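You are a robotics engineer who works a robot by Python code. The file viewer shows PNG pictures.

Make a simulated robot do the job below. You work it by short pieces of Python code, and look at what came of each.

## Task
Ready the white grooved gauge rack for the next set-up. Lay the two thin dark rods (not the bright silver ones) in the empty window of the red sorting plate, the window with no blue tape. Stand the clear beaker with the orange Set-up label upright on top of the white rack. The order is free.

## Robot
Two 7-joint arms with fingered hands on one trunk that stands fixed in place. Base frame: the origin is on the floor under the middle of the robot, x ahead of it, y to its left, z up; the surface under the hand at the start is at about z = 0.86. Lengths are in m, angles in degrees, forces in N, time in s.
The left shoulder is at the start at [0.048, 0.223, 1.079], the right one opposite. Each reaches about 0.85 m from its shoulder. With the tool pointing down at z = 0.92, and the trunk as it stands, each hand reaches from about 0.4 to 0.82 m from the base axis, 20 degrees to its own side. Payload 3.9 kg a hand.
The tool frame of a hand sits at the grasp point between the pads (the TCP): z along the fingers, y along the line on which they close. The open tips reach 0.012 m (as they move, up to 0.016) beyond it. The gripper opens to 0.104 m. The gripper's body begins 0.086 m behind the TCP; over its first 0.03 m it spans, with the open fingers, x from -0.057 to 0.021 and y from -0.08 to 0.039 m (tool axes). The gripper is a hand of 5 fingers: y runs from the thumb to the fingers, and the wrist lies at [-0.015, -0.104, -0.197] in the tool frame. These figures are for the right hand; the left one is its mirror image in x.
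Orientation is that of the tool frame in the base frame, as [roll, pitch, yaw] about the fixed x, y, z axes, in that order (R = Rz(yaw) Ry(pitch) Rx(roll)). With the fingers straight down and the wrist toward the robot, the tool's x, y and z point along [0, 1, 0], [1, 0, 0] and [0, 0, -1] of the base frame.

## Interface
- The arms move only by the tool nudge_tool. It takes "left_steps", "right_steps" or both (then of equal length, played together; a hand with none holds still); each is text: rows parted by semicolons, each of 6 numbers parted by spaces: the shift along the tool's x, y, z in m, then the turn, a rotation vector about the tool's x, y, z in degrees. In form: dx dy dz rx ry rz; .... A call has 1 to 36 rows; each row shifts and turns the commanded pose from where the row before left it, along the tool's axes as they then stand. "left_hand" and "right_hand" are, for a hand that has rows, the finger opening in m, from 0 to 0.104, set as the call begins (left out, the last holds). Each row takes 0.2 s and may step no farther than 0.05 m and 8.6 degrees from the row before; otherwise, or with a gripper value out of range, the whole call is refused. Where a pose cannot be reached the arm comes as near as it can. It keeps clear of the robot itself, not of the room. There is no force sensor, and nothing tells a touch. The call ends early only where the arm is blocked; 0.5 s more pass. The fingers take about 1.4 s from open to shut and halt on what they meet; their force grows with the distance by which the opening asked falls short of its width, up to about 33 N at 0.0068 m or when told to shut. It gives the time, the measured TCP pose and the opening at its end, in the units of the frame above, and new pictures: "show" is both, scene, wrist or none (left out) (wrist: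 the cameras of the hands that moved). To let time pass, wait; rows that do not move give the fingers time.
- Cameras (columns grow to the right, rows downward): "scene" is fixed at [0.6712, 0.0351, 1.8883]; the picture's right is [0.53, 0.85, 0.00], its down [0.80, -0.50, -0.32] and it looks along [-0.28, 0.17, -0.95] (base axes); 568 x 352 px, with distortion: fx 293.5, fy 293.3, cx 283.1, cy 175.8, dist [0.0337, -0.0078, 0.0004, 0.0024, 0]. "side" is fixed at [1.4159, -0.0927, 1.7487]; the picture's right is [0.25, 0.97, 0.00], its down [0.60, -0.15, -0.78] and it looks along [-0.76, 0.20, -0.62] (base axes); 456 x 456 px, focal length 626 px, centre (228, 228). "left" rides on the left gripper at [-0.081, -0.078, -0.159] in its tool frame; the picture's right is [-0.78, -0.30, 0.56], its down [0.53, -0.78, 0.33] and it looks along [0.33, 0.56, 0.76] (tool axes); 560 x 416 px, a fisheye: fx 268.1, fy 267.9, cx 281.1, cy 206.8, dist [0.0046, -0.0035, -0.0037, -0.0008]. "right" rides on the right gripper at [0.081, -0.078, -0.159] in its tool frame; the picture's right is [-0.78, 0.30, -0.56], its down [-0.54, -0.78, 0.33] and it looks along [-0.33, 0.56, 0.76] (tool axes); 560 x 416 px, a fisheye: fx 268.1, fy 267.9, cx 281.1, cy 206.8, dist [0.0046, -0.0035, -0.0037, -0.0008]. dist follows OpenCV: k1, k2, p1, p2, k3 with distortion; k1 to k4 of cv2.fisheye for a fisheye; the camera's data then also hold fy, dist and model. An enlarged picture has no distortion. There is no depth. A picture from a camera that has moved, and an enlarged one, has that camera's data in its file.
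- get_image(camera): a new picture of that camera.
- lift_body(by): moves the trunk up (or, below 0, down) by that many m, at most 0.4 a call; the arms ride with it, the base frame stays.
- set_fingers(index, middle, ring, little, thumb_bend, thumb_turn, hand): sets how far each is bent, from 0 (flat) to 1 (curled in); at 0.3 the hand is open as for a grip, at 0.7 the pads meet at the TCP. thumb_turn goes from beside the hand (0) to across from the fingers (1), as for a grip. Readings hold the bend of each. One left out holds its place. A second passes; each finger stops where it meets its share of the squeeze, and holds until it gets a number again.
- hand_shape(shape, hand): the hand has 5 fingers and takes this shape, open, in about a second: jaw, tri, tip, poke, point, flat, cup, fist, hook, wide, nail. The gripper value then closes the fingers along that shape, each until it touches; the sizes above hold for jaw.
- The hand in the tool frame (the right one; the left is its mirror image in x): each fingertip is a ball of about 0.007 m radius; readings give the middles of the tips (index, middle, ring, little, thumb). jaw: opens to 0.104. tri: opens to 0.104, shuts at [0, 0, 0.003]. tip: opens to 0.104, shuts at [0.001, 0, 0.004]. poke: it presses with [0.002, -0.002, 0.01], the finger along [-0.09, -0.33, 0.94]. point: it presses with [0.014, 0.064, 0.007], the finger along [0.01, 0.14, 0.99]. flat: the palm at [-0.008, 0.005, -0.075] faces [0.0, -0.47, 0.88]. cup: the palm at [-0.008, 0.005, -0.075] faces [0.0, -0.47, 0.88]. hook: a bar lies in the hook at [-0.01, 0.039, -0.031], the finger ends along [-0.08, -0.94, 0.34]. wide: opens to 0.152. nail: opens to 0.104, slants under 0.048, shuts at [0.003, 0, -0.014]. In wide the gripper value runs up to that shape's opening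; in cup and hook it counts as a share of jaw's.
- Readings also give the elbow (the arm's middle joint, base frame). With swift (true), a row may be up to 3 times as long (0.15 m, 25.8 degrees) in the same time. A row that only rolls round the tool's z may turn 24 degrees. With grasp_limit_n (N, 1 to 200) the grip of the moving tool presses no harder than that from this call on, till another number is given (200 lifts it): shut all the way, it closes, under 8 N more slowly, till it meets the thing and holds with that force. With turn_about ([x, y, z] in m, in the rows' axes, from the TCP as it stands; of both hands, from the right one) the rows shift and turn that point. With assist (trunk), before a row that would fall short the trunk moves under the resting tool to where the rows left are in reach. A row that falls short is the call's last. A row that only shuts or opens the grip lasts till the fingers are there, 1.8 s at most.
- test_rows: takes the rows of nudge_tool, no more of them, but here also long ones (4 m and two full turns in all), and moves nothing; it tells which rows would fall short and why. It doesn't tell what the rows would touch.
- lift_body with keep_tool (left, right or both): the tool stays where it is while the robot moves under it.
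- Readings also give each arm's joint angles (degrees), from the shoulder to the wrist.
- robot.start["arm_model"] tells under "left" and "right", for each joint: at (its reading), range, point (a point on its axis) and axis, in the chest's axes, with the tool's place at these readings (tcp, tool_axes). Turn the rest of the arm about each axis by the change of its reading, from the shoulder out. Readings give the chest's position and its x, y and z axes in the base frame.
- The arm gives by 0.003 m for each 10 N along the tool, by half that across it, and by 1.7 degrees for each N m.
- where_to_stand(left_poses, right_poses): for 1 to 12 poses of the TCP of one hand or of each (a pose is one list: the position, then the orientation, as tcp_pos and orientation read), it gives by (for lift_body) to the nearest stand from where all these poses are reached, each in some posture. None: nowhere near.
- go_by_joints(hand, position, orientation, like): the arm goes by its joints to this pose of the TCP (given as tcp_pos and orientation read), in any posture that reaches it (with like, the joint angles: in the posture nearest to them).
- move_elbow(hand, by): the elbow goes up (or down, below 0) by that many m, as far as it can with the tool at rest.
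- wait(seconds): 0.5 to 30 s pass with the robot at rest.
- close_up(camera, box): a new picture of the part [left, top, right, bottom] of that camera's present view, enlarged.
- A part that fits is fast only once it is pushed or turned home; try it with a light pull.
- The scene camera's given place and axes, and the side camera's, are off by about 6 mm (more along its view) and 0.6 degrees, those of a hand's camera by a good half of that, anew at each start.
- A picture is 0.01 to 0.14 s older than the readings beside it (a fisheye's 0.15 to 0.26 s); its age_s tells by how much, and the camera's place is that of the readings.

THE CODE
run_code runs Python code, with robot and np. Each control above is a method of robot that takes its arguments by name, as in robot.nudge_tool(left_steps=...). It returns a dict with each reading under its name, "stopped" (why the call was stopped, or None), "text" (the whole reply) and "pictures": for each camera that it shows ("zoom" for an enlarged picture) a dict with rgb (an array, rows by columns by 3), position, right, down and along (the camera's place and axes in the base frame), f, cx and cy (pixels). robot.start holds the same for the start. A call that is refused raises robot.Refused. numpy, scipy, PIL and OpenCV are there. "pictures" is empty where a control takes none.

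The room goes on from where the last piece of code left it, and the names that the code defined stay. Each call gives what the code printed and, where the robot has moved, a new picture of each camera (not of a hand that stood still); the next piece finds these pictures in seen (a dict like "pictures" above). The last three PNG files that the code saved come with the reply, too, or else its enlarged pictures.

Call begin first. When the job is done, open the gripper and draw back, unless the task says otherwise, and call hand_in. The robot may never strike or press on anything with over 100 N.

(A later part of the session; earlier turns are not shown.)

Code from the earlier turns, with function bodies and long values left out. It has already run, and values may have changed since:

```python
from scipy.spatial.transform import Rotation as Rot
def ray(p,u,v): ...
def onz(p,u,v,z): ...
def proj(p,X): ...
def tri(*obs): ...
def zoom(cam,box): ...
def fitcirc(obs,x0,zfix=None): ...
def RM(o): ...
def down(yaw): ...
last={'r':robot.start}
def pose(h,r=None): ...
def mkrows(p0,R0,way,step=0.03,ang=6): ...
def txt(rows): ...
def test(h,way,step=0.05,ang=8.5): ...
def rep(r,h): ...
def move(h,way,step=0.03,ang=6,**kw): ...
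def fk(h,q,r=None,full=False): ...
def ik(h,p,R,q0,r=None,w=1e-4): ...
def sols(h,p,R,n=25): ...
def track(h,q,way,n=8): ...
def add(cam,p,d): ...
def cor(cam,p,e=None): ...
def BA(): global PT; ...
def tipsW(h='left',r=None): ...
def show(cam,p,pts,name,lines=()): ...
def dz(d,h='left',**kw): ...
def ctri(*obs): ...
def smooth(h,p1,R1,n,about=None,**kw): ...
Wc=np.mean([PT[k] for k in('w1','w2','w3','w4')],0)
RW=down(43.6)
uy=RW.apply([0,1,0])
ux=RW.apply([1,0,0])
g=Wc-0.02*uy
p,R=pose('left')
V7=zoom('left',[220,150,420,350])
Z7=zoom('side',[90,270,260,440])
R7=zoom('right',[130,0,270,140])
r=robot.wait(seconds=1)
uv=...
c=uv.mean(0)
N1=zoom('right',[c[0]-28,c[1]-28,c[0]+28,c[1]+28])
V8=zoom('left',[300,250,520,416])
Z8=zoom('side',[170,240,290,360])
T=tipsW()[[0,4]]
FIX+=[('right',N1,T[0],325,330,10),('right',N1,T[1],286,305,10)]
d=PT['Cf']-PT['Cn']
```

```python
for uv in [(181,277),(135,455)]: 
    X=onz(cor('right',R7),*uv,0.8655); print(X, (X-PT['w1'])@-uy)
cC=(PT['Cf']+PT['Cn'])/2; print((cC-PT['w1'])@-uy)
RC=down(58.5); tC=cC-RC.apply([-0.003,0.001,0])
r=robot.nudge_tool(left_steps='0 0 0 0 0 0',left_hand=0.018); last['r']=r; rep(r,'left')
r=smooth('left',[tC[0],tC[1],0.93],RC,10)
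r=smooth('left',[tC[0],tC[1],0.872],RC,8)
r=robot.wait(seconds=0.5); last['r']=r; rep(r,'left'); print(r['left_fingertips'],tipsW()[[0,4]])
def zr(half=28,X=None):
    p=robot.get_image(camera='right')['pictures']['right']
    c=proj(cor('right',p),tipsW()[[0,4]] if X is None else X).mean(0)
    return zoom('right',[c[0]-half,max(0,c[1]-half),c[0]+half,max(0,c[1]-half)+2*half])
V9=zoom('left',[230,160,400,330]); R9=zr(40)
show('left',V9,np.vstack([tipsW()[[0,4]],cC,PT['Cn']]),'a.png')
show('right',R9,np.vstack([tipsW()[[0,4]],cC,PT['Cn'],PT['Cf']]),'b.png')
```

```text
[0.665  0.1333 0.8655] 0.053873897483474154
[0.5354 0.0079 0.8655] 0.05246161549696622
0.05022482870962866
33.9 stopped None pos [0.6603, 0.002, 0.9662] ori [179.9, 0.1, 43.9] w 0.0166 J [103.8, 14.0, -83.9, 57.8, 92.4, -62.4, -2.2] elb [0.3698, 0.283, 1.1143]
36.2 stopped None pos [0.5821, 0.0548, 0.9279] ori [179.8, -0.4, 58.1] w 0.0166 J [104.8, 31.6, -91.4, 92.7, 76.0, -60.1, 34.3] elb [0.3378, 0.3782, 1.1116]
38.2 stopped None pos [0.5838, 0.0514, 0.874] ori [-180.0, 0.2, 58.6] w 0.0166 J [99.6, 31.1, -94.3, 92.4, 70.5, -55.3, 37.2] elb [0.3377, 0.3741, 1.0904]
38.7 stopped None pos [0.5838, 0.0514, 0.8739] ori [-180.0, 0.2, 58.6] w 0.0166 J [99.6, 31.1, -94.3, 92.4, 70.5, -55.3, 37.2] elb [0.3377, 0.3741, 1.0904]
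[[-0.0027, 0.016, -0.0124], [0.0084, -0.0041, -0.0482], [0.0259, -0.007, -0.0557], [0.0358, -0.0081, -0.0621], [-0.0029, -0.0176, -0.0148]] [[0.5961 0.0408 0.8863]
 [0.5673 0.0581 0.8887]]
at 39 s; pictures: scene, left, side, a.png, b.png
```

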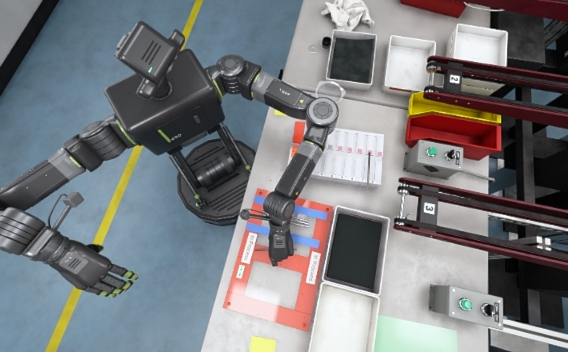

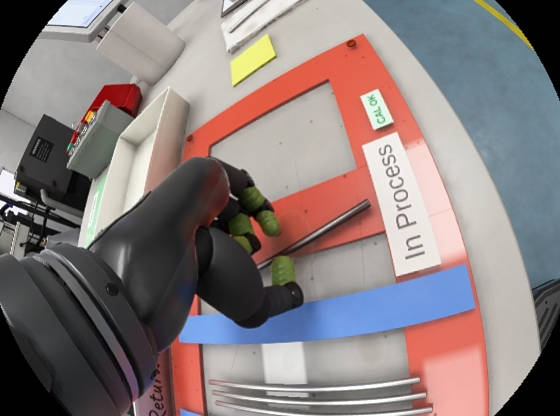

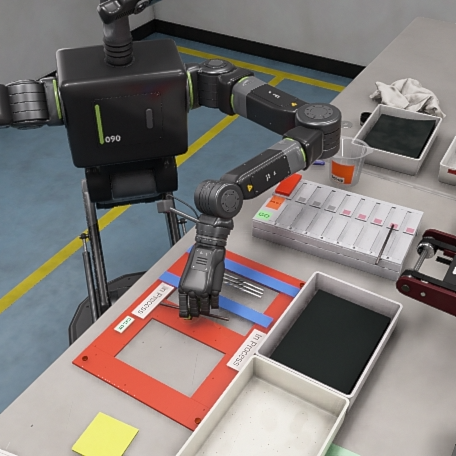

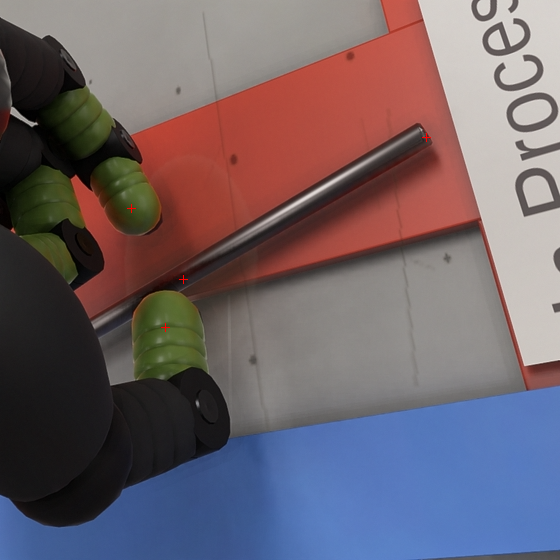

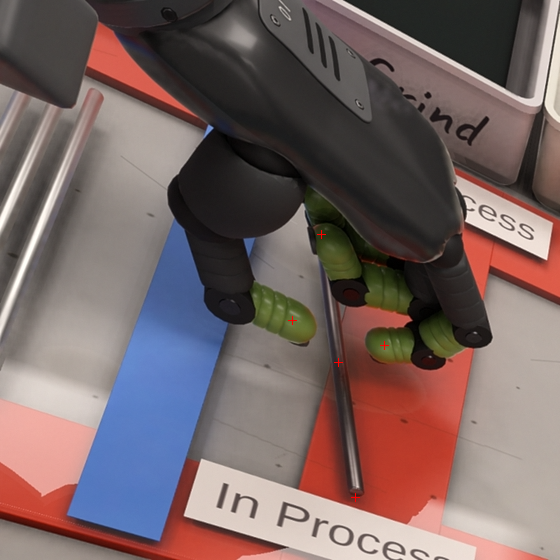

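```python
RC2=RC*Rot.from_euler('x',-6,degrees=True)
mid=np.array([-0.003,0.0005,-0.0136])
t=np.array([cC[0],cC[1],0.881])-RC2.apply(mid)
r=smooth('left',t,RC2,4)
r=robot.wait(seconds=0.5); last['r']=r; print(tipsW()[[0,4]], RC.inv().apply(tipsW()[[0,4]]-cC))
for d in (-0.004,-0.002,-0.002): r=dz(d); print(tipsW()[[0,4]].ravel())
V9=zoom('left',[240,190,350,300]); R9=zr(24)
```

```text
39.9 stopped None pos [0.5832, 0.0509, 0.866] ori [174.4, 0.3, 58.6] w 0.0166 J [97.2, 34.0, -94.2, 97.0, 62.1, -50.8, 42.5] elb [0.3319, 0.3901, 1.0764]
[[0.5943 0.0411 0.8798]
 [0.5654 0.0584 0.8789]] [[-0.0011  0.0145 -0.0094]
 [-0.0014 -0.0192 -0.0085]]
None [0.5837, 0.0505, 0.8633] [174.4, 0.3, 58.6] 0.0169 [-0.0027, 0.016, -0.0124] [-0.0022, -0.0167, -0.0147] [0.73, 0.93, 0.95, 0.96, 0.5, 1.0]
[0.5949 0.0406 0.8772 0.5672 0.0581 0.8763]
None [0.5841, 0.0503, 0.8628] [174.4, 0.3, 58.6] 0.0169 [-0.0027, 0.016, -0.0124] [-0.0031, -0.017, -0.0161] [0.73, 0.93, 0.95, 0.96, 0.5, 1.0]
[0.5953 0.0404 0.8767 0.5667 0.0574 0.8772]
None [0.584, 0.05, 0.863] [174.3, 0.3, 58.5] 0.0176 [-0.0027, 0.016, -0.0124] [-0.0023, -0.0166, -0.0163] [0.73, 0.93, 0.95, 0.96, 0.5, 1.0]
[0.5952 0.0401 0.8769 0.5674 0.0576 0.8776]
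at 43 s; pictures: scene, left, side, 105_zoom.png, 107_zoom.png
```

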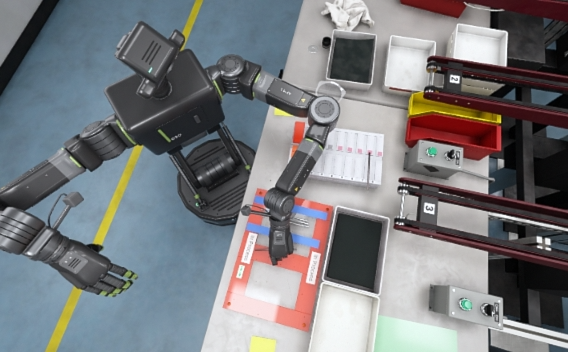

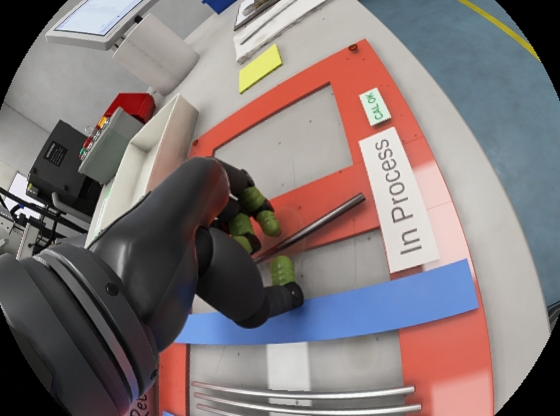

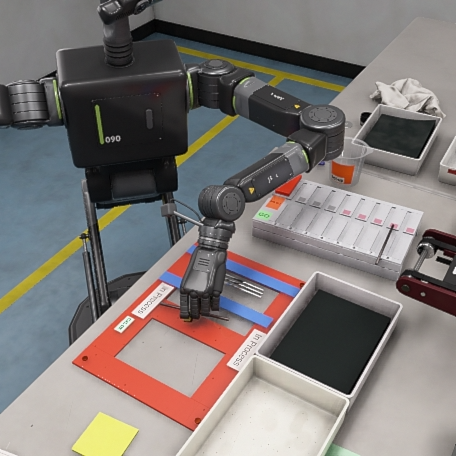

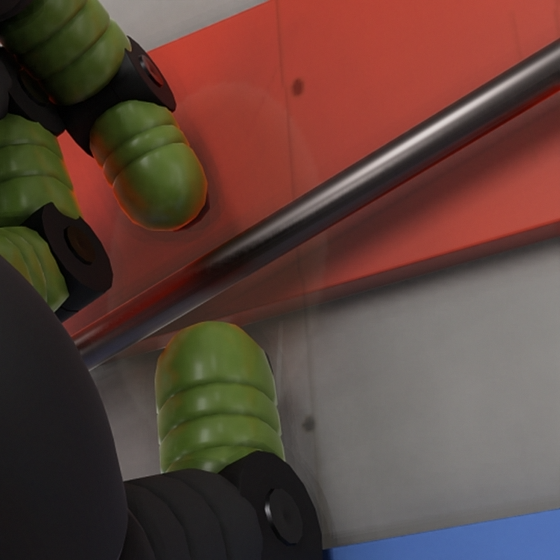

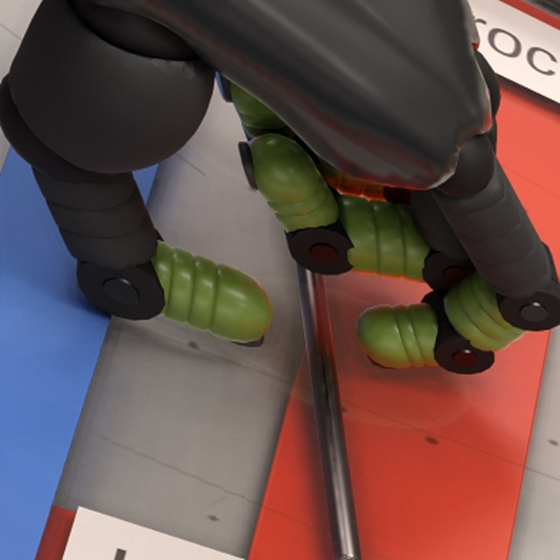

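```python
Kt,_=ctri(('left',V9,283,517),('right',R9,121,290)); print('thumb knuckle',Kt,_,RC.inv().apply(Kt-cC))
Ki,_=ctri(('left',V9,150,70),('right',R9,463,355)); print('index DIP',Ki,_,RC.inv().apply(Ki-cC))
Tt,_=ctri(('left',V9,216,378),('right',R9,240,310)); print('thumb tip',Tt,_,RC.inv().apply(Tt-cC))
Ti,_=ctri(('left',V9,160,183),('right',R9,385,335)); print('index tip',Ti,_,RC.inv().apply(Ti-cC))
for a,b in [((391,201),(48,495)),((341,143),(0,484))]:
    pass
print('tape corner',ctri(('right',R7,130,229),('side',Z8,369,333)),ctri(('right',R7,87,208),('side',Z8,393,298)),ctri(('right',R7,48,495),('left',V8,341,143)))
r=dz(0.008); print(tipsW()[[0,4]].ravel())
```

```text
thumb knuckle [0.5439 0.0632 0.8801] [0.0002, 0.0002] [-0.0086 -0.0401 -0.0097]
index DIP [0.6037 0.026  0.8836] [0.0, 0.0] [-0.0091  0.0304 -0.0132]
thumb tip [0.5678 0.0567 0.8748] [0.0002, 0.0002] [-0.0016 -0.0162 -0.0043]
index tip [0.5927 0.0392 0.8792] [0.0003, 0.0003] [-0.0035  0.0141 -0.0087]
tape corner (array([0.6538, 0.1743, 0.8688]), [0.0002, 0.0002]) (array([0.6348, 0.1927, 0.8694]), [0.0002, 0.0002]) (array([ 0.4717, -0.0029,  0.8697]), [0.0006, 0.0006])
None [0.5839, 0.0504, 0.8654] [174.2, 0.3, 58.5] 0.0171 [-0.0027, 0.016, -0.0124] [-0.0032, -0.0181, -0.014] [0.73, 0.93, 0.95, 0.96, 0.5, 1.0]
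[0.595  0.0405 0.8794 0.5657 0.0579 0.8775]
at 43 s; pictures: scene, side
```

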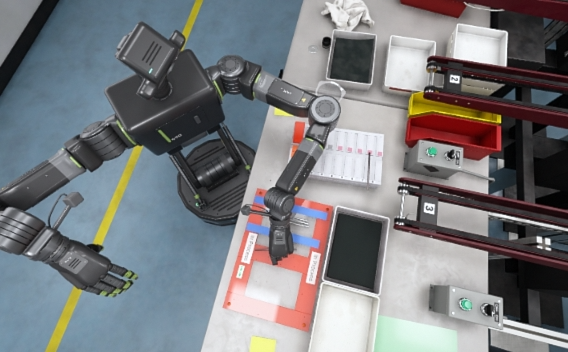

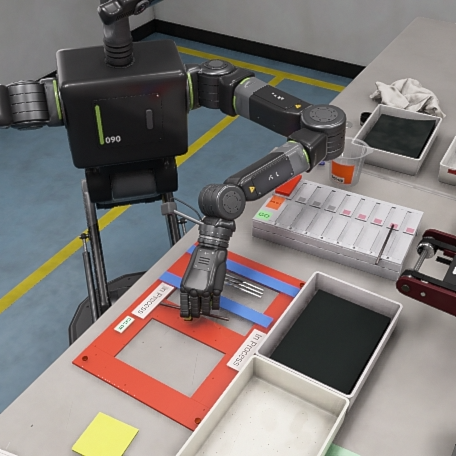

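```python
RC2=RC*Rot.from_euler('x',-1,degrees=True)
t=np.array([cC[0],cC[1],0.881])+RC.apply([0,0.003,0])-RC2.apply(mid)
r=smooth('left',t,RC2,4)
r=robot.wait(seconds=0.5); last['r']=r; print(tipsW()[[0,4]], RC.inv().apply(tipsW()[[0,4]]-cC))
for d in (-0.004,-0.002,-0.002): r=dz(d); print(tipsW()[[0,4]].ravel())
V9=zoom('left',[240,190,350,300]); R9=zr(24)
```

```text
44.5 stopped None pos [0.586, 0.0513, 0.8673] ori [178.7, -0.2, 58.6] w 0.0171 J [99.6, 31.4, -95.2, 93.1, 68.5, -53.6, 38.5] elb [0.3381, 0.3778, 1.0854]
[[0.5981 0.0407 0.8803]
 [0.5697 0.0578 0.8818]] [[ 0.0005  0.018  -0.0098]
 [ 0.0003 -0.0152 -0.0113]]
None [0.587, 0.0511, 0.8639] [178.7, -0.2, 58.6] 0.0171 [-0.0027, 0.016, -0.0124] [-0.0028, -0.0171, -0.0147] [0.73, 0.93, 0.95, 0.96, 0.5, 1.0]
[0.599  0.0406 0.8767 0.5706 0.0577 0.8782]
None [0.5852, 0.0508, 0.863] [178.7, -0.2, 58.6] 0.0171 [-0.0027, 0.016, -0.0124] [-0.0028, -0.0171, -0.0147] [0.73, 0.93, 0.95, 0.96, 0.5, 1.0]
[0.5972 0.0403 0.8758 0.5688 0.0574 0.8773]
None [0.5847, 0.051, 0.8617] [178.6, -0.1, 58.6] 0.0179 [-0.0034, 0.0167, -0.0144] [-0.0028, -0.0171, -0.0147] [0.73, 0.93, 0.95, 0.96, 0.5, 1.0]
[0.5969 0.0396 0.8765 0.5683 0.0577 0.876 ]
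at 47 s; pictures: scene, left, side, 117_zoom.png, 119_zoom.png
```

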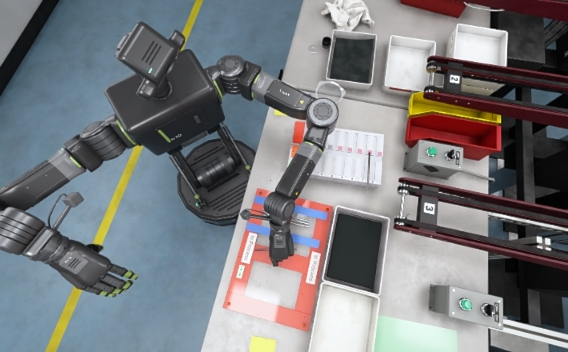

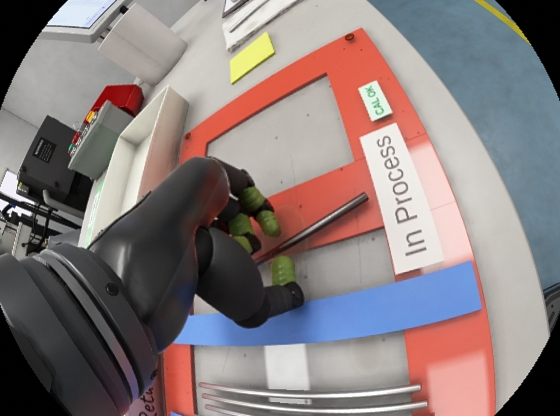

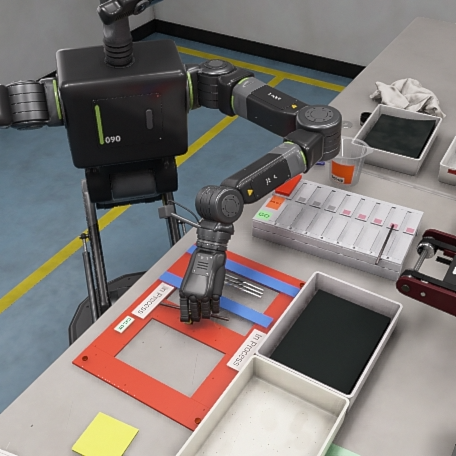

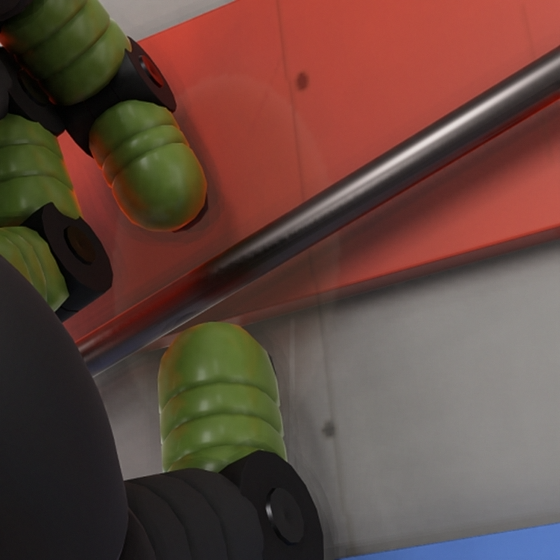

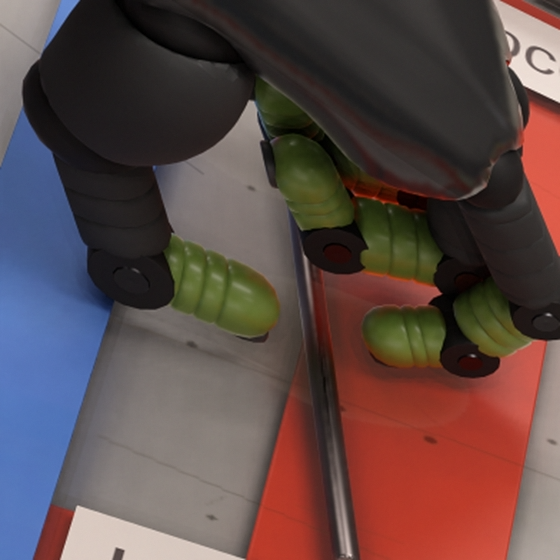

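```python
r=robot.nudge_tool(left_steps='0 0 0 0 0 0',left_hand=0.0,grasp_limit_n=5); last['r']=r; rep(r,'left'); print(r['left_fingertips'])
V9=zoom('left',[240,190,350,300]); R9=zr(24)
```

```text
47.9 stopped None pos [0.5867, 0.0515, 0.8619] ori [178.6, -0.1, 58.7] w 0.007 J [98.8, 31.4, -95.4, 92.9, 67.8, -53.1, 38.7] elb [0.3399, 0.3784, 1.079]
[[-0.0043, 0.0075, -0.0144], [0.0084, -0.0041, -0.0482], [0.0259, -0.007, -0.0557], [0.0358, -0.0081, -0.0621], [-0.003, -0.0108, -0.015]]
at 48 s; pictures: scene, left, side, 122_zoom.png, 124_zoom.png
```

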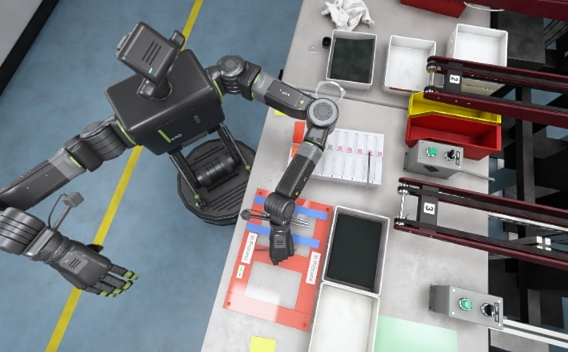

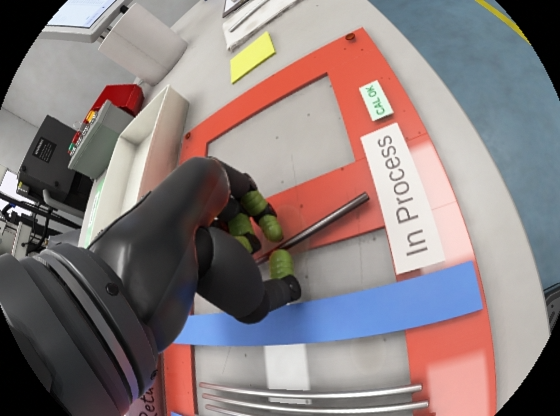

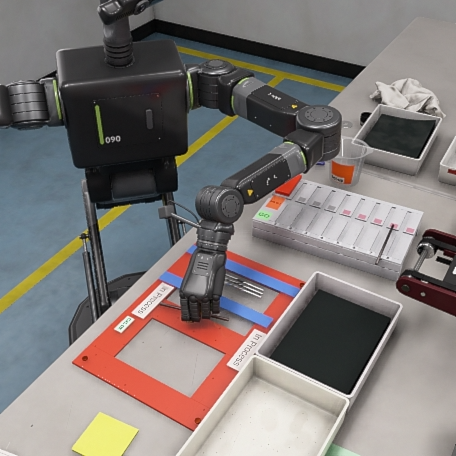

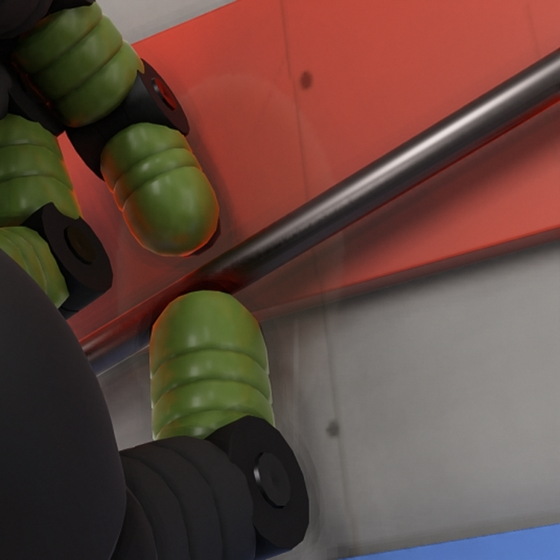

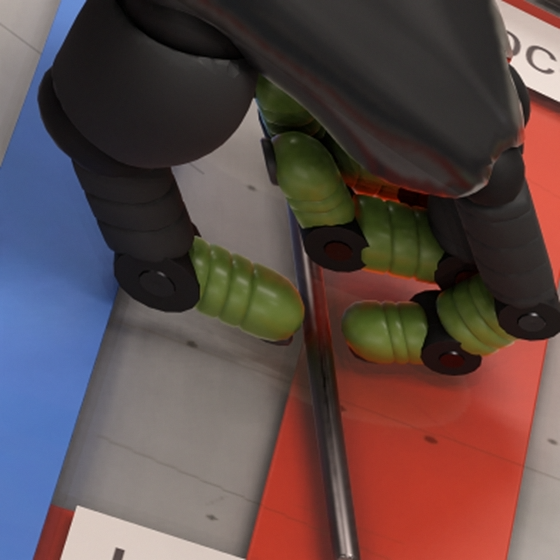

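```python
r=robot.wait(seconds=1.0); last['r']=r; rep(r,'left'); print(r['left_fingertips'])
V9=zoom('left',[240,190,350,300]); R9=zr(24)
```

```text
48.9 stopped None pos [0.5867, 0.0512, 0.8614] ori [178.6, -0.1, 58.7] w 0.0026 J [98.8, 31.4, -95.4, 92.9, 67.7, -53.0, 38.7] elb [0.3399, 0.3784, 1.079]
[[-0.004, 0.0058, -0.0131], [0.0078, -0.0043, -0.053], [0.025, -0.0077, -0.0612], [0.0358, -0.0083, -0.0656], [-0.0016, -0.0101, -0.0155]]
at 49 s; pictures: scene, left, side, 127_zoom.png, 129_zoom.png
```

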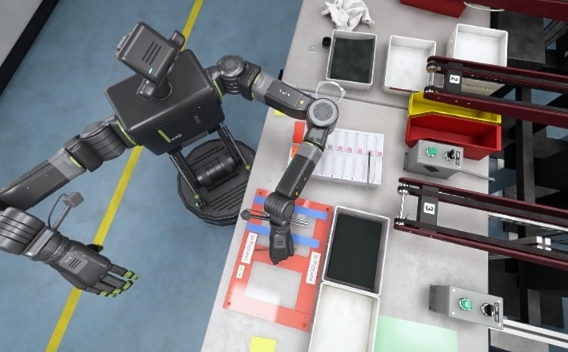

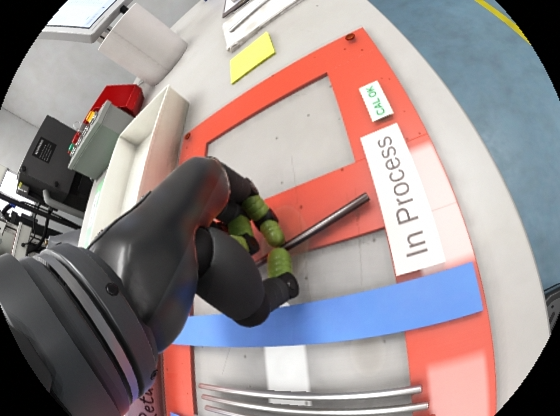

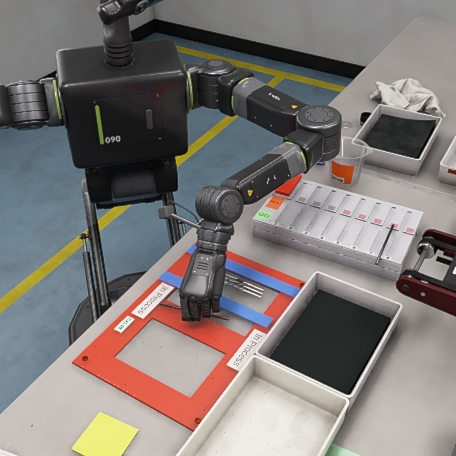

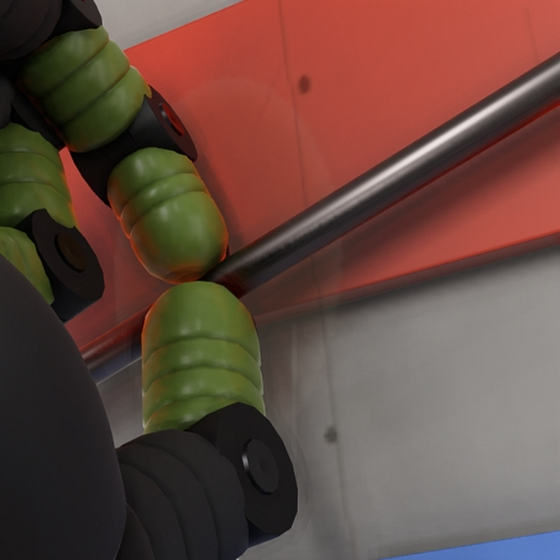

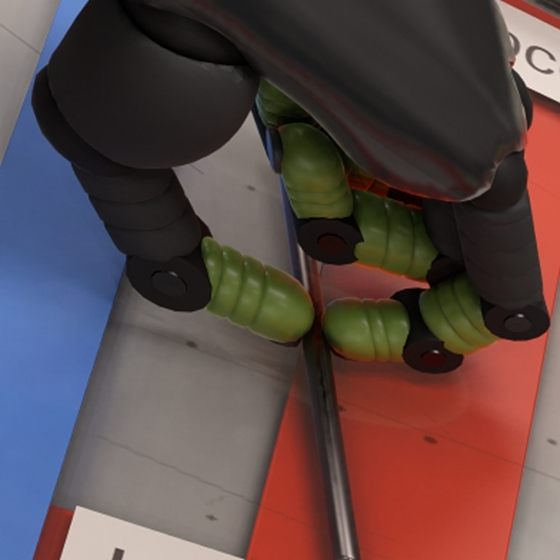

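```python
p,R=pose('left')
r=move('left',[(p+[0,0,0.012],None)],step=0.0041)
r=robot.wait(seconds=0.5); last['r']=r; rep(r,'left');print(r['left_fingertips'])
V9=zoom('left',[230,160,400,330]); R9=zr(40)
```

```text
49.9 stopped None pos [0.5873, 0.0514, 0.8708] ori [178.7, -0.2, 58.7] w 0.0022 J [99.7, 31.4, -94.7, 92.9, 68.9, -54.2, 38.1] elb [0.3384, 0.3747, 1.0859]
50.4 stopped None pos [0.5874, 0.0512, 0.8708] ori [178.7, -0.2, 58.6] w 0.0022 J [99.7, 31.3, -94.7, 92.9, 68.9, -54.2, 38.1] elb [0.3392, 0.376, 1.0878]
[[-0.004, 0.0058, -0.0131], [0.0081, -0.003, -0.057], [0.0259, -0.0069, -0.0637], [0.0362, -0.006, -0.0689], [-0.0025, -0.0107, -0.0161]]
at 50 s; pictures: scene, left, side, 133_zoom.png, 135_zoom.png
```

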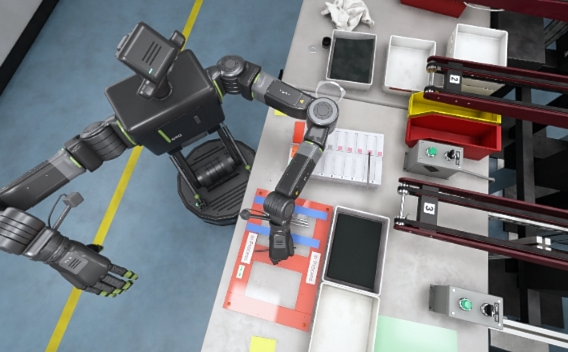

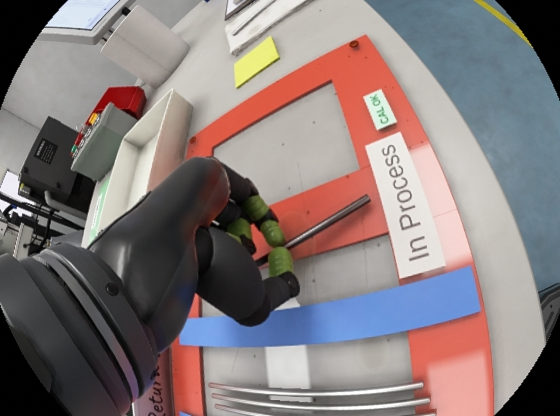

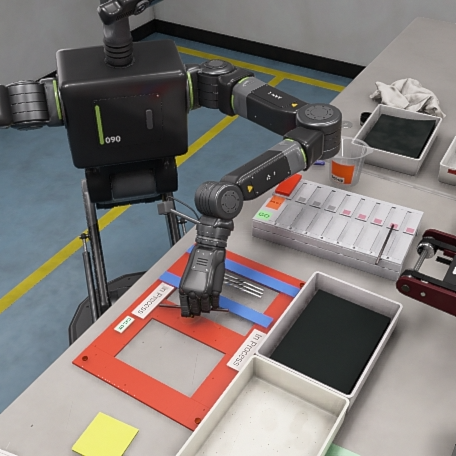

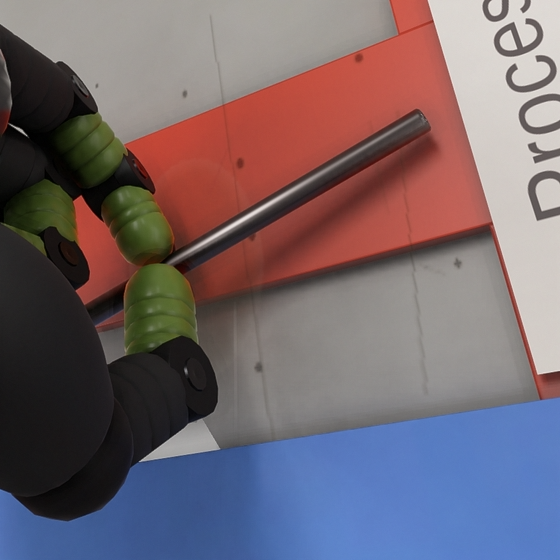

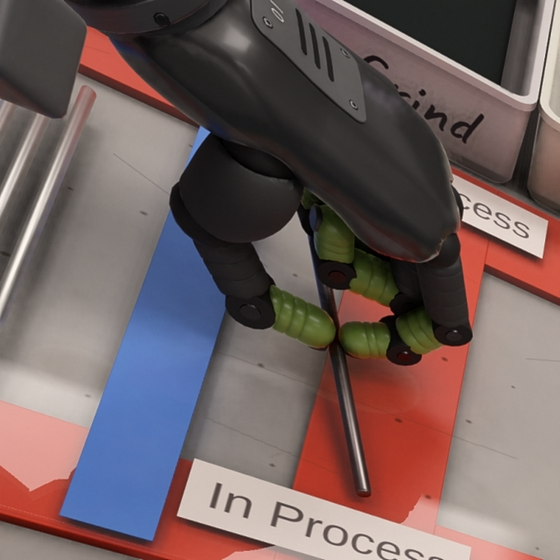

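```python
E,_=ctri(('left',V9,424,121),('right',R9,364,491)); p,R=pose('left'); print(E,_,R.inv().apply(E-p))
r=dz(0.006)
V9=zoom('left',[230,160,400,330]); R9=zr(40); Z9=zoom('side',[130,260,250,380])
```

```text
[ 0.5499 -0.0113  0.8718] [0.0006, 0.0006] [-0.0729  0.0006 -0.0013]
None [0.5867, 0.0497, 0.8767] [178.7, -0.1, 58.6] 0.0022 [-0.004, 0.0058, -0.0131] [-0.0025, -0.0107, -0.0161] [0.76, 1.0, 1.0, 1.0, 0.5, 1.0]
at 51 s; pictures: scene, left, side, 138_zoom.png, 140_zoom.png, 141_zoom.png
```

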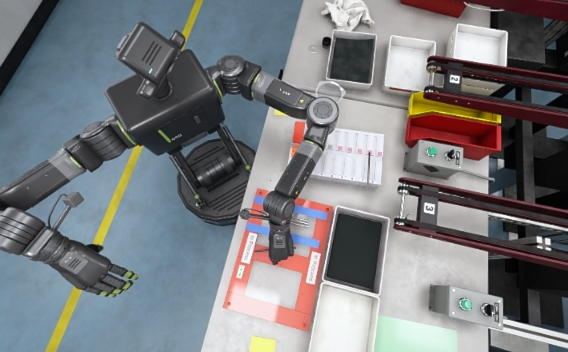

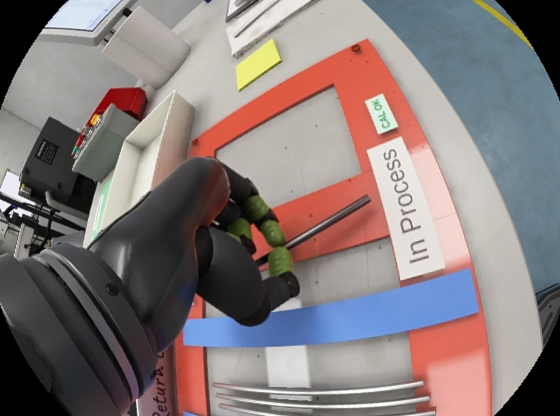

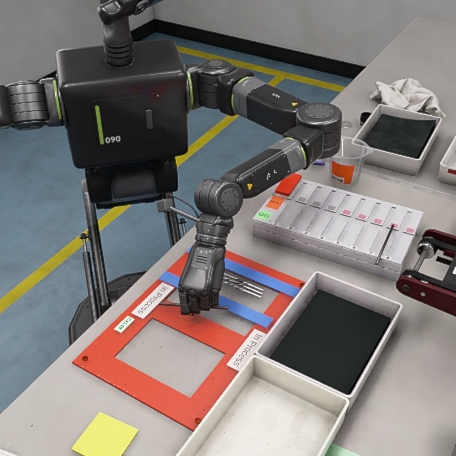

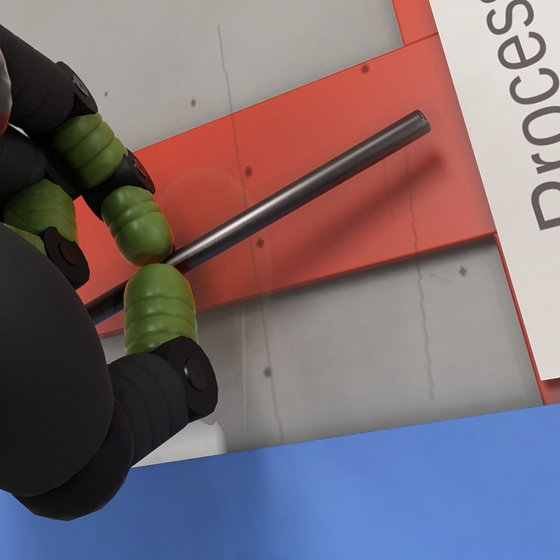

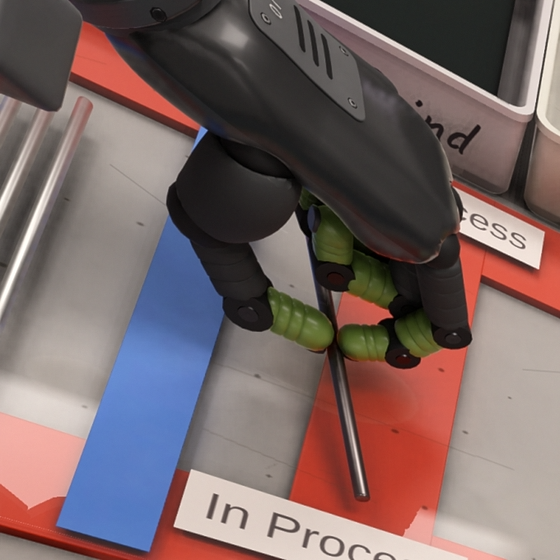

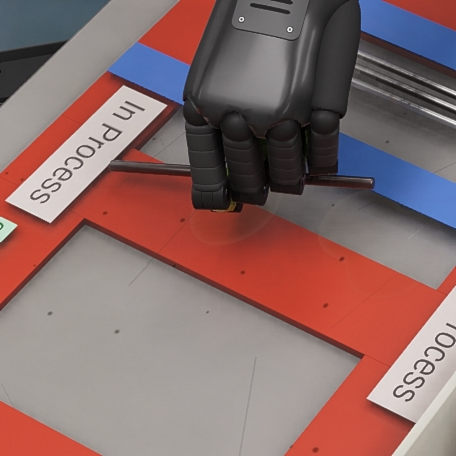

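```python
Wc=np.mean([PT[k] for k in('w1','w2','w3','w4')],0);print(Wc)
grip=np.array([-0.0035,-0.002,-0.009])
RP=down(41.8)*Rot.from_euler('y',-6,degrees=True)
g=Wc+0.018*uy; g[2]=0.882
r=smooth('left',g-RP.apply(grip),RP,12)
print(r['left_fingertips'])
V10=zoom('left',[220,130,420,330]); R10=zr(45); Z10=zoom('side',[105,300,235,430])
```

```text
[ 0.671  -0.0131  0.8655]
54.0 stopped None pos [0.6871, -0.0242, 0.8741] ori [-179.8, 5.9, 42.0] w 0.0022 J [94.3, 3.6, -81.9, 36.4, 98.1, -58.1, -18.1] elb [0.3753, 0.2247, 1.0604]
[[-0.004, 0.0058, -0.0131], [0.0081, -0.003, -0.057], [0.0259, -0.0069, -0.0637], [0.0362, -0.006, -0.0689], [-0.0025, -0.0107, -0.0161]]
at 54 s; pictures: scene, left, side, 145_zoom.png, 147_zoom.png, 148_zoom.png
```

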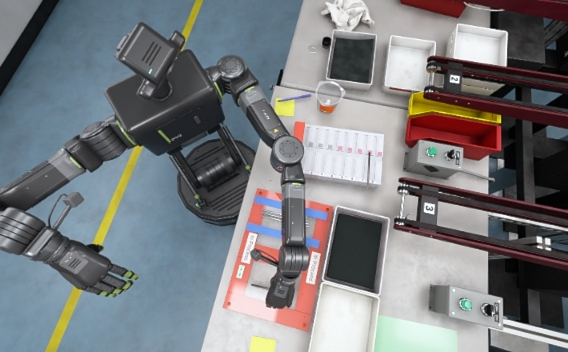

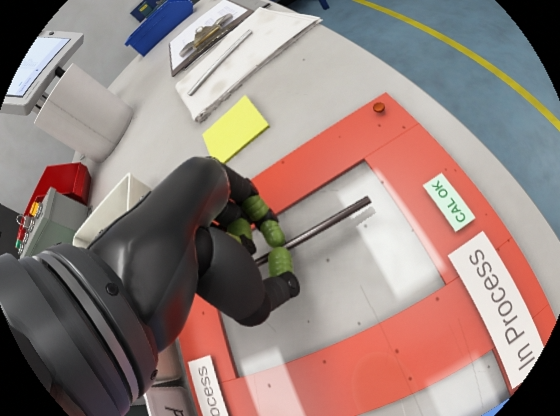

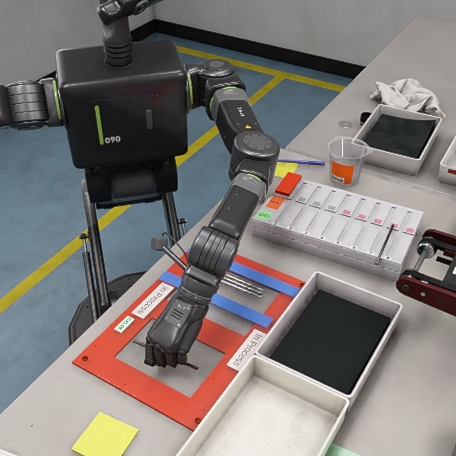

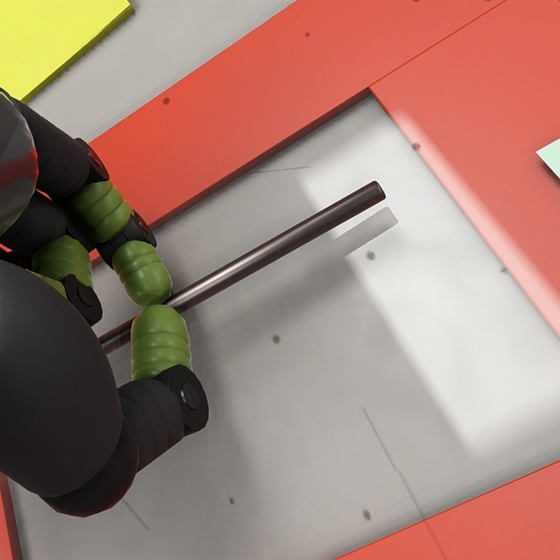

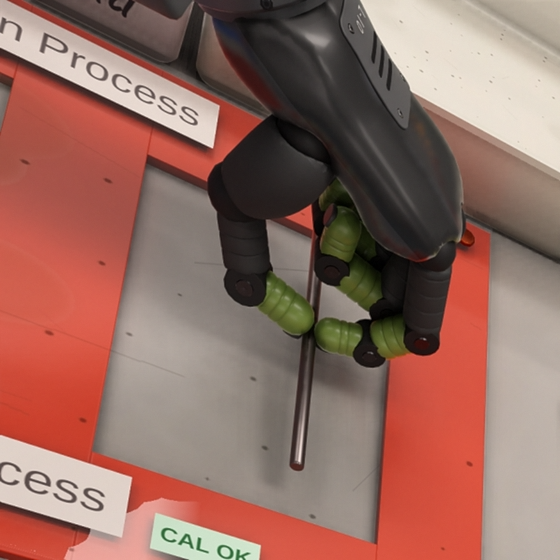

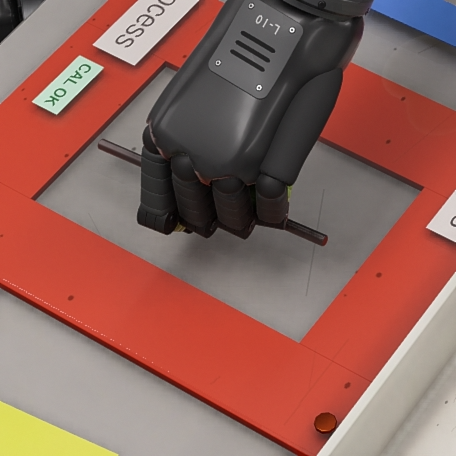

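```python
E,_=ctri(('left',V10,379,190),('right',R10,297,465),('side',Z10,101,145)); print(E,_,(E-Wc)@ux,(E-Wc)@uy)
F=onz(cor('side',Z10),325,240,E[2]); print(F,(F-Wc)@ux,(F-Wc)@uy,np.linalg.norm(F-E))
for d in (-0.008,-0.004,-0.003,-0.002): r=dz(d)
V10=zoom('left',[220,130,420,330]); R10=zr(45)
```

```text
[ 0.6343 -0.0728  0.8783] [0.0005, 0.0004, 0.0003] -0.06771564681643881 0.017891284395843688
[0.723  0.0267 0.8783] 0.06508656642968 0.007026327522377059 0.13324591975340147
None [0.6858, -0.0238, 0.8645] [-179.8, 5.9, 42.0] 0.0013 [-0.0035, 0.005, -0.0135] [-0.0023, -0.0106, -0.0157] [0.76, 1.0, 1.0, 1.0, 0.5, 1.0]
None [0.6879, -0.0232, 0.8613] [-179.8, 5.9, 42.0] 0.0013 [-0.0035, 0.005, -0.0135] [-0.0023, -0.0106, -0.0157] [0.76, 1.0, 1.0, 1.0, 0.5, 1.0]
None [0.6867, -0.0241, 0.8608] [179.9, 5.8, 42.0] 0.002 [-0.0035, 0.005, -0.0135] [-0.0023, -0.0106, -0.0157] [0.76, 1.0, 1.0, 1.0, 0.5, 1.0]
None [0.687, -0.0243, 0.8607] [179.9, 5.9, 42.0] 0.0025 [-0.005, 0.0056, -0.0138] [-0.0023, -0.0106, -0.0157] [0.76, 1.0, 1.0, 1.0, 0.5, 1.0]
at 57 s; pictures: scene, left, side, 154_zoom.png, 156_zoom.png
```

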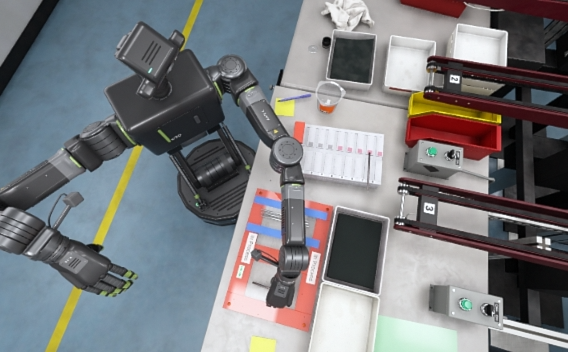

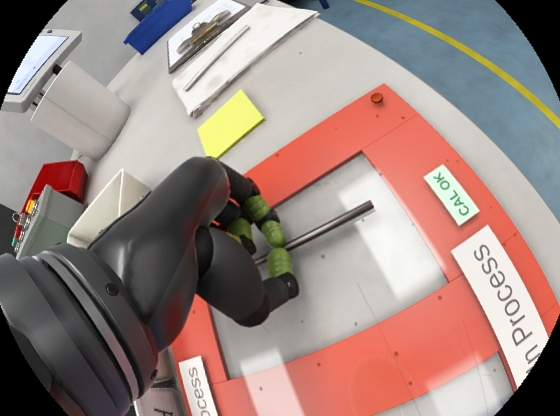

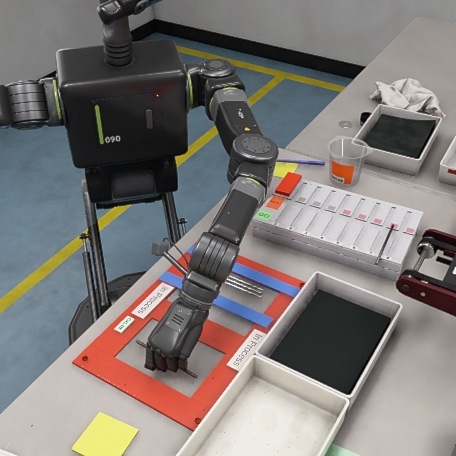

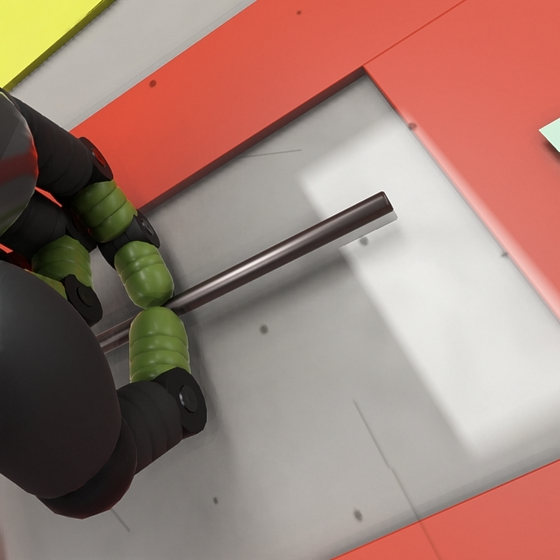

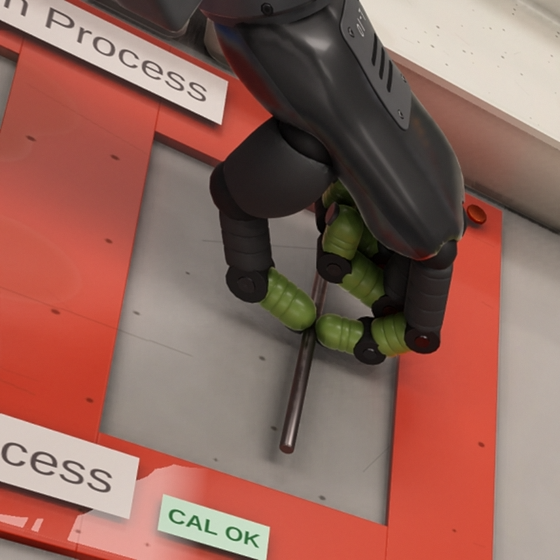

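```python
r=dz(0.004)
r=robot.nudge_tool(left_steps='0 0 0 0 0 0',left_hand=0.014); last['r']=r; rep(r,'left')
r=robot.wait(seconds=0.8); last['r']=r; rep(r,'left')
p,R=pose('left')
r=move('left',[(p+[0,0,0.015],None)],step=0.005)
r=smooth('left',p+[-0.01,0.01,0.09],down(44),8)
V10=zoom('left',[220,130,460,370]); R10=zr(50,X=[Wc])
```

```text
None [0.6867, -0.0243, 0.8613] [-179.9, 6.0, 42.0] 0.0012 [-0.0037, 0.0047, -0.0145] [-0.0032, -0.0099, -0.0161] [0.76, 1.0, 1.0, 1.0, 0.5, 1.0]
59.2 stopped None pos [0.6868, -0.0256, 0.86] ori [-179.8, 6.0, 42.0] w 0.0171 J [93.0, 3.4, -81.6, 36.2, 97.4, -57.2, -18.5] elb [0.376, 0.2223, 1.0569]
60.0 stopped None pos [0.6868, -0.0255, 0.86] ori [-179.8, 6.0, 42.0] w 0.0113 J [93.0, 3.5, -81.6, 36.3, 97.4, -57.2, -18.5] elb [0.376, 0.2223, 1.0569]
61.3 stopped None pos [0.6873, -0.0245, 0.8752] ori [-179.8, 6.0, 42.0] w 0.0146 J [94.2, 3.7, -81.1, 36.7, 97.3, -58.5, -17.8] elb [0.3757, 0.2215, 1.0632]
63.2 stopped None pos [0.6772, -0.0154, 0.9505] ori [-179.8, -0.1, 43.9] w 0.0146 J [102.1, 8.8, -84.6, 49.6, 93.0, -60.8, -5.9] elb [0.3723, 0.2544, 1.1105]
at 63 s; pictures: scene, left, side, 164_zoom.png, 166_zoom.png
```

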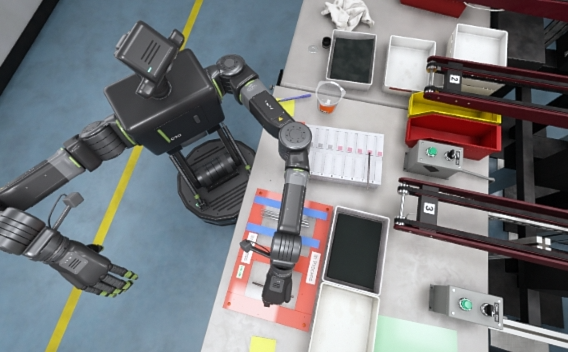

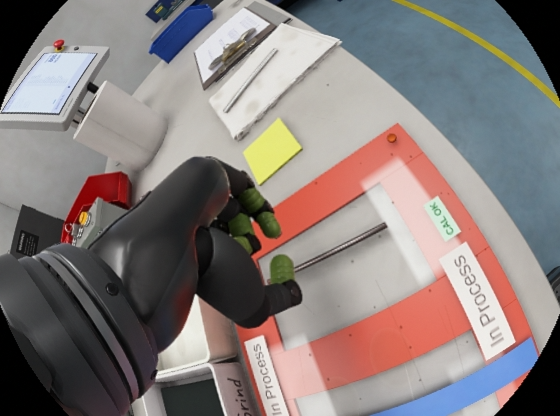

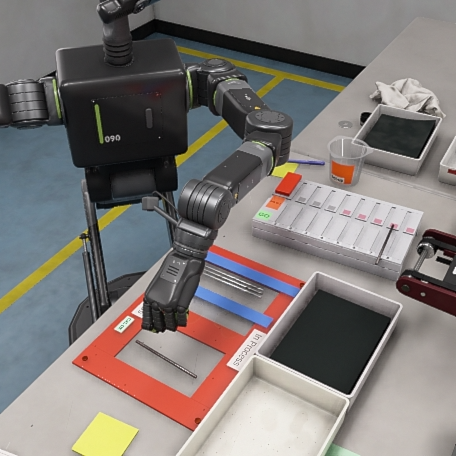

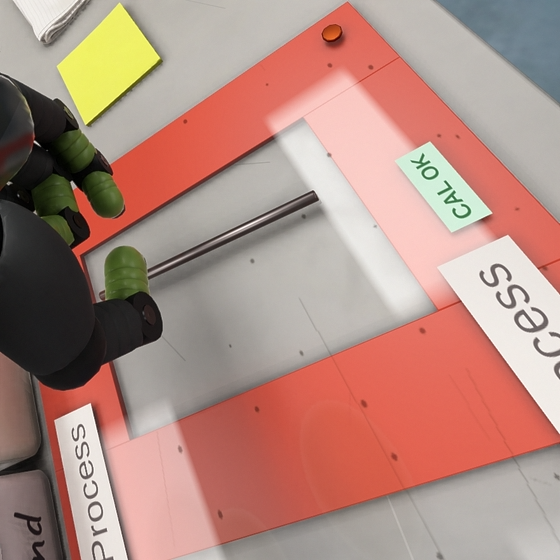

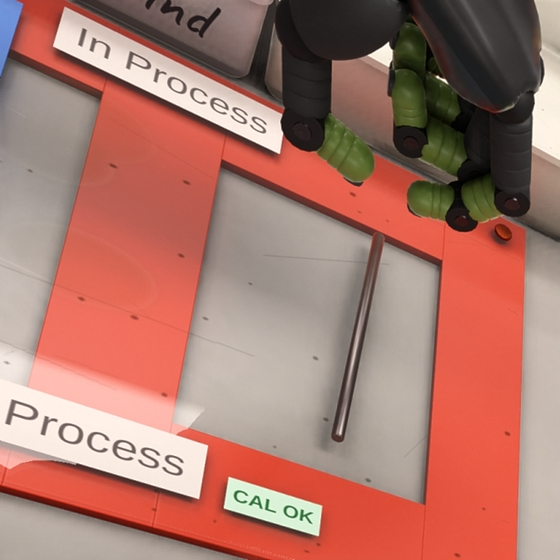

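```python
Z11=zoom('side',[110,310,230,410])
E,_=ctri(('left',V10,316,196),('right',R10,338,437)); print(E,_,(E-Wc)@ux,(E-Wc)@uy)
F,_=ctri(('left',V10,101,296),('right',R10,378,237)); print(F,_,(F-Wc)@ux,(F-Wc)@uy,np.linalg.norm(F-E))
print('spot',ctri(('left',V10,252,261),('right',R10,315,358)),ctri(('left',V10,304,216),('right',R10,368,480)))
print('w4',ctri(('left',V10,303,118),('right',R10,425,505)))
```

```text
[ 0.632  -0.0673  0.8705] [0.0005, 0.0005] -0.06562826808830068 0.012324869748618891
[0.7399 0.0228 0.8699] [0.0019, 0.0019] 0.07463231830548966 0.021489082936156898 0.14056080018929618
spot (array([ 0.6554, -0.0261,  0.8669]), [0.0011, 0.0011]) (array([ 0.6569, -0.0695,  0.8222]), [0.0073, 0.0073])
w4 (array([ 0.652 , -0.1119,  0.8633]), [0.0007, 0.0007])
at 63 s; pictures: 168_zoom.png
```

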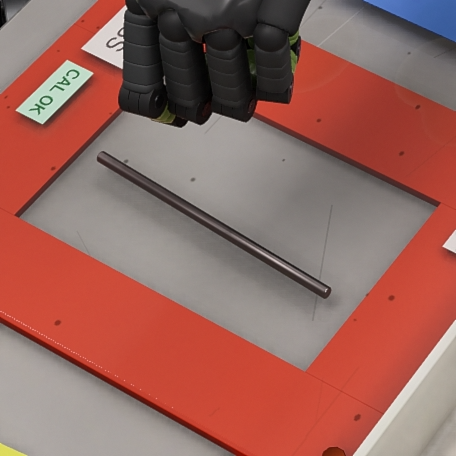

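```python
r=smooth('left',[0.50,0.36,1.0],down(140.2),24)
r=robot.hand_shape(shape='tri',hand='left'); last['r']=r
r=robot.nudge_tool(left_steps='0 0 0 0 0 0',left_hand=0.006); r=robot.wait(seconds=0.5); last['r']=r; print('tri',r['left_width'],r['left_fingertips'],r['left_bend'])
Va=zoom('left',[210,140,370,300]); Za=zoom('side',[280,150,380,250])
Vc=zoom('left',[200,0,400,160])
```

```text
68.9 stopped None pos [0.499, 0.3594, 0.9994] ori [-179.8, 0.3, 140.2] w 0.0146 J [124.3, 61.4, -101.2, 109.8, 68.9, -100.6, 92.5] elb [0.2036, 0.4999, 1.1531]
tri 0.0044 [[-0.0074, 0.0099, 0.0049], [0.0085, 0.0101, 0.0039], [0.0258, -0.008, -0.0542], [0.0361, -0.0081, -0.0623], [0.0001, -0.0111, 0.0028]] [0.67, 0.68, 0.95, 0.96, 0.68, 1.0]
at 73 s; pictures: scene, left, side, 174_zoom.png, 175_zoom.png, 176_zoom.png
```

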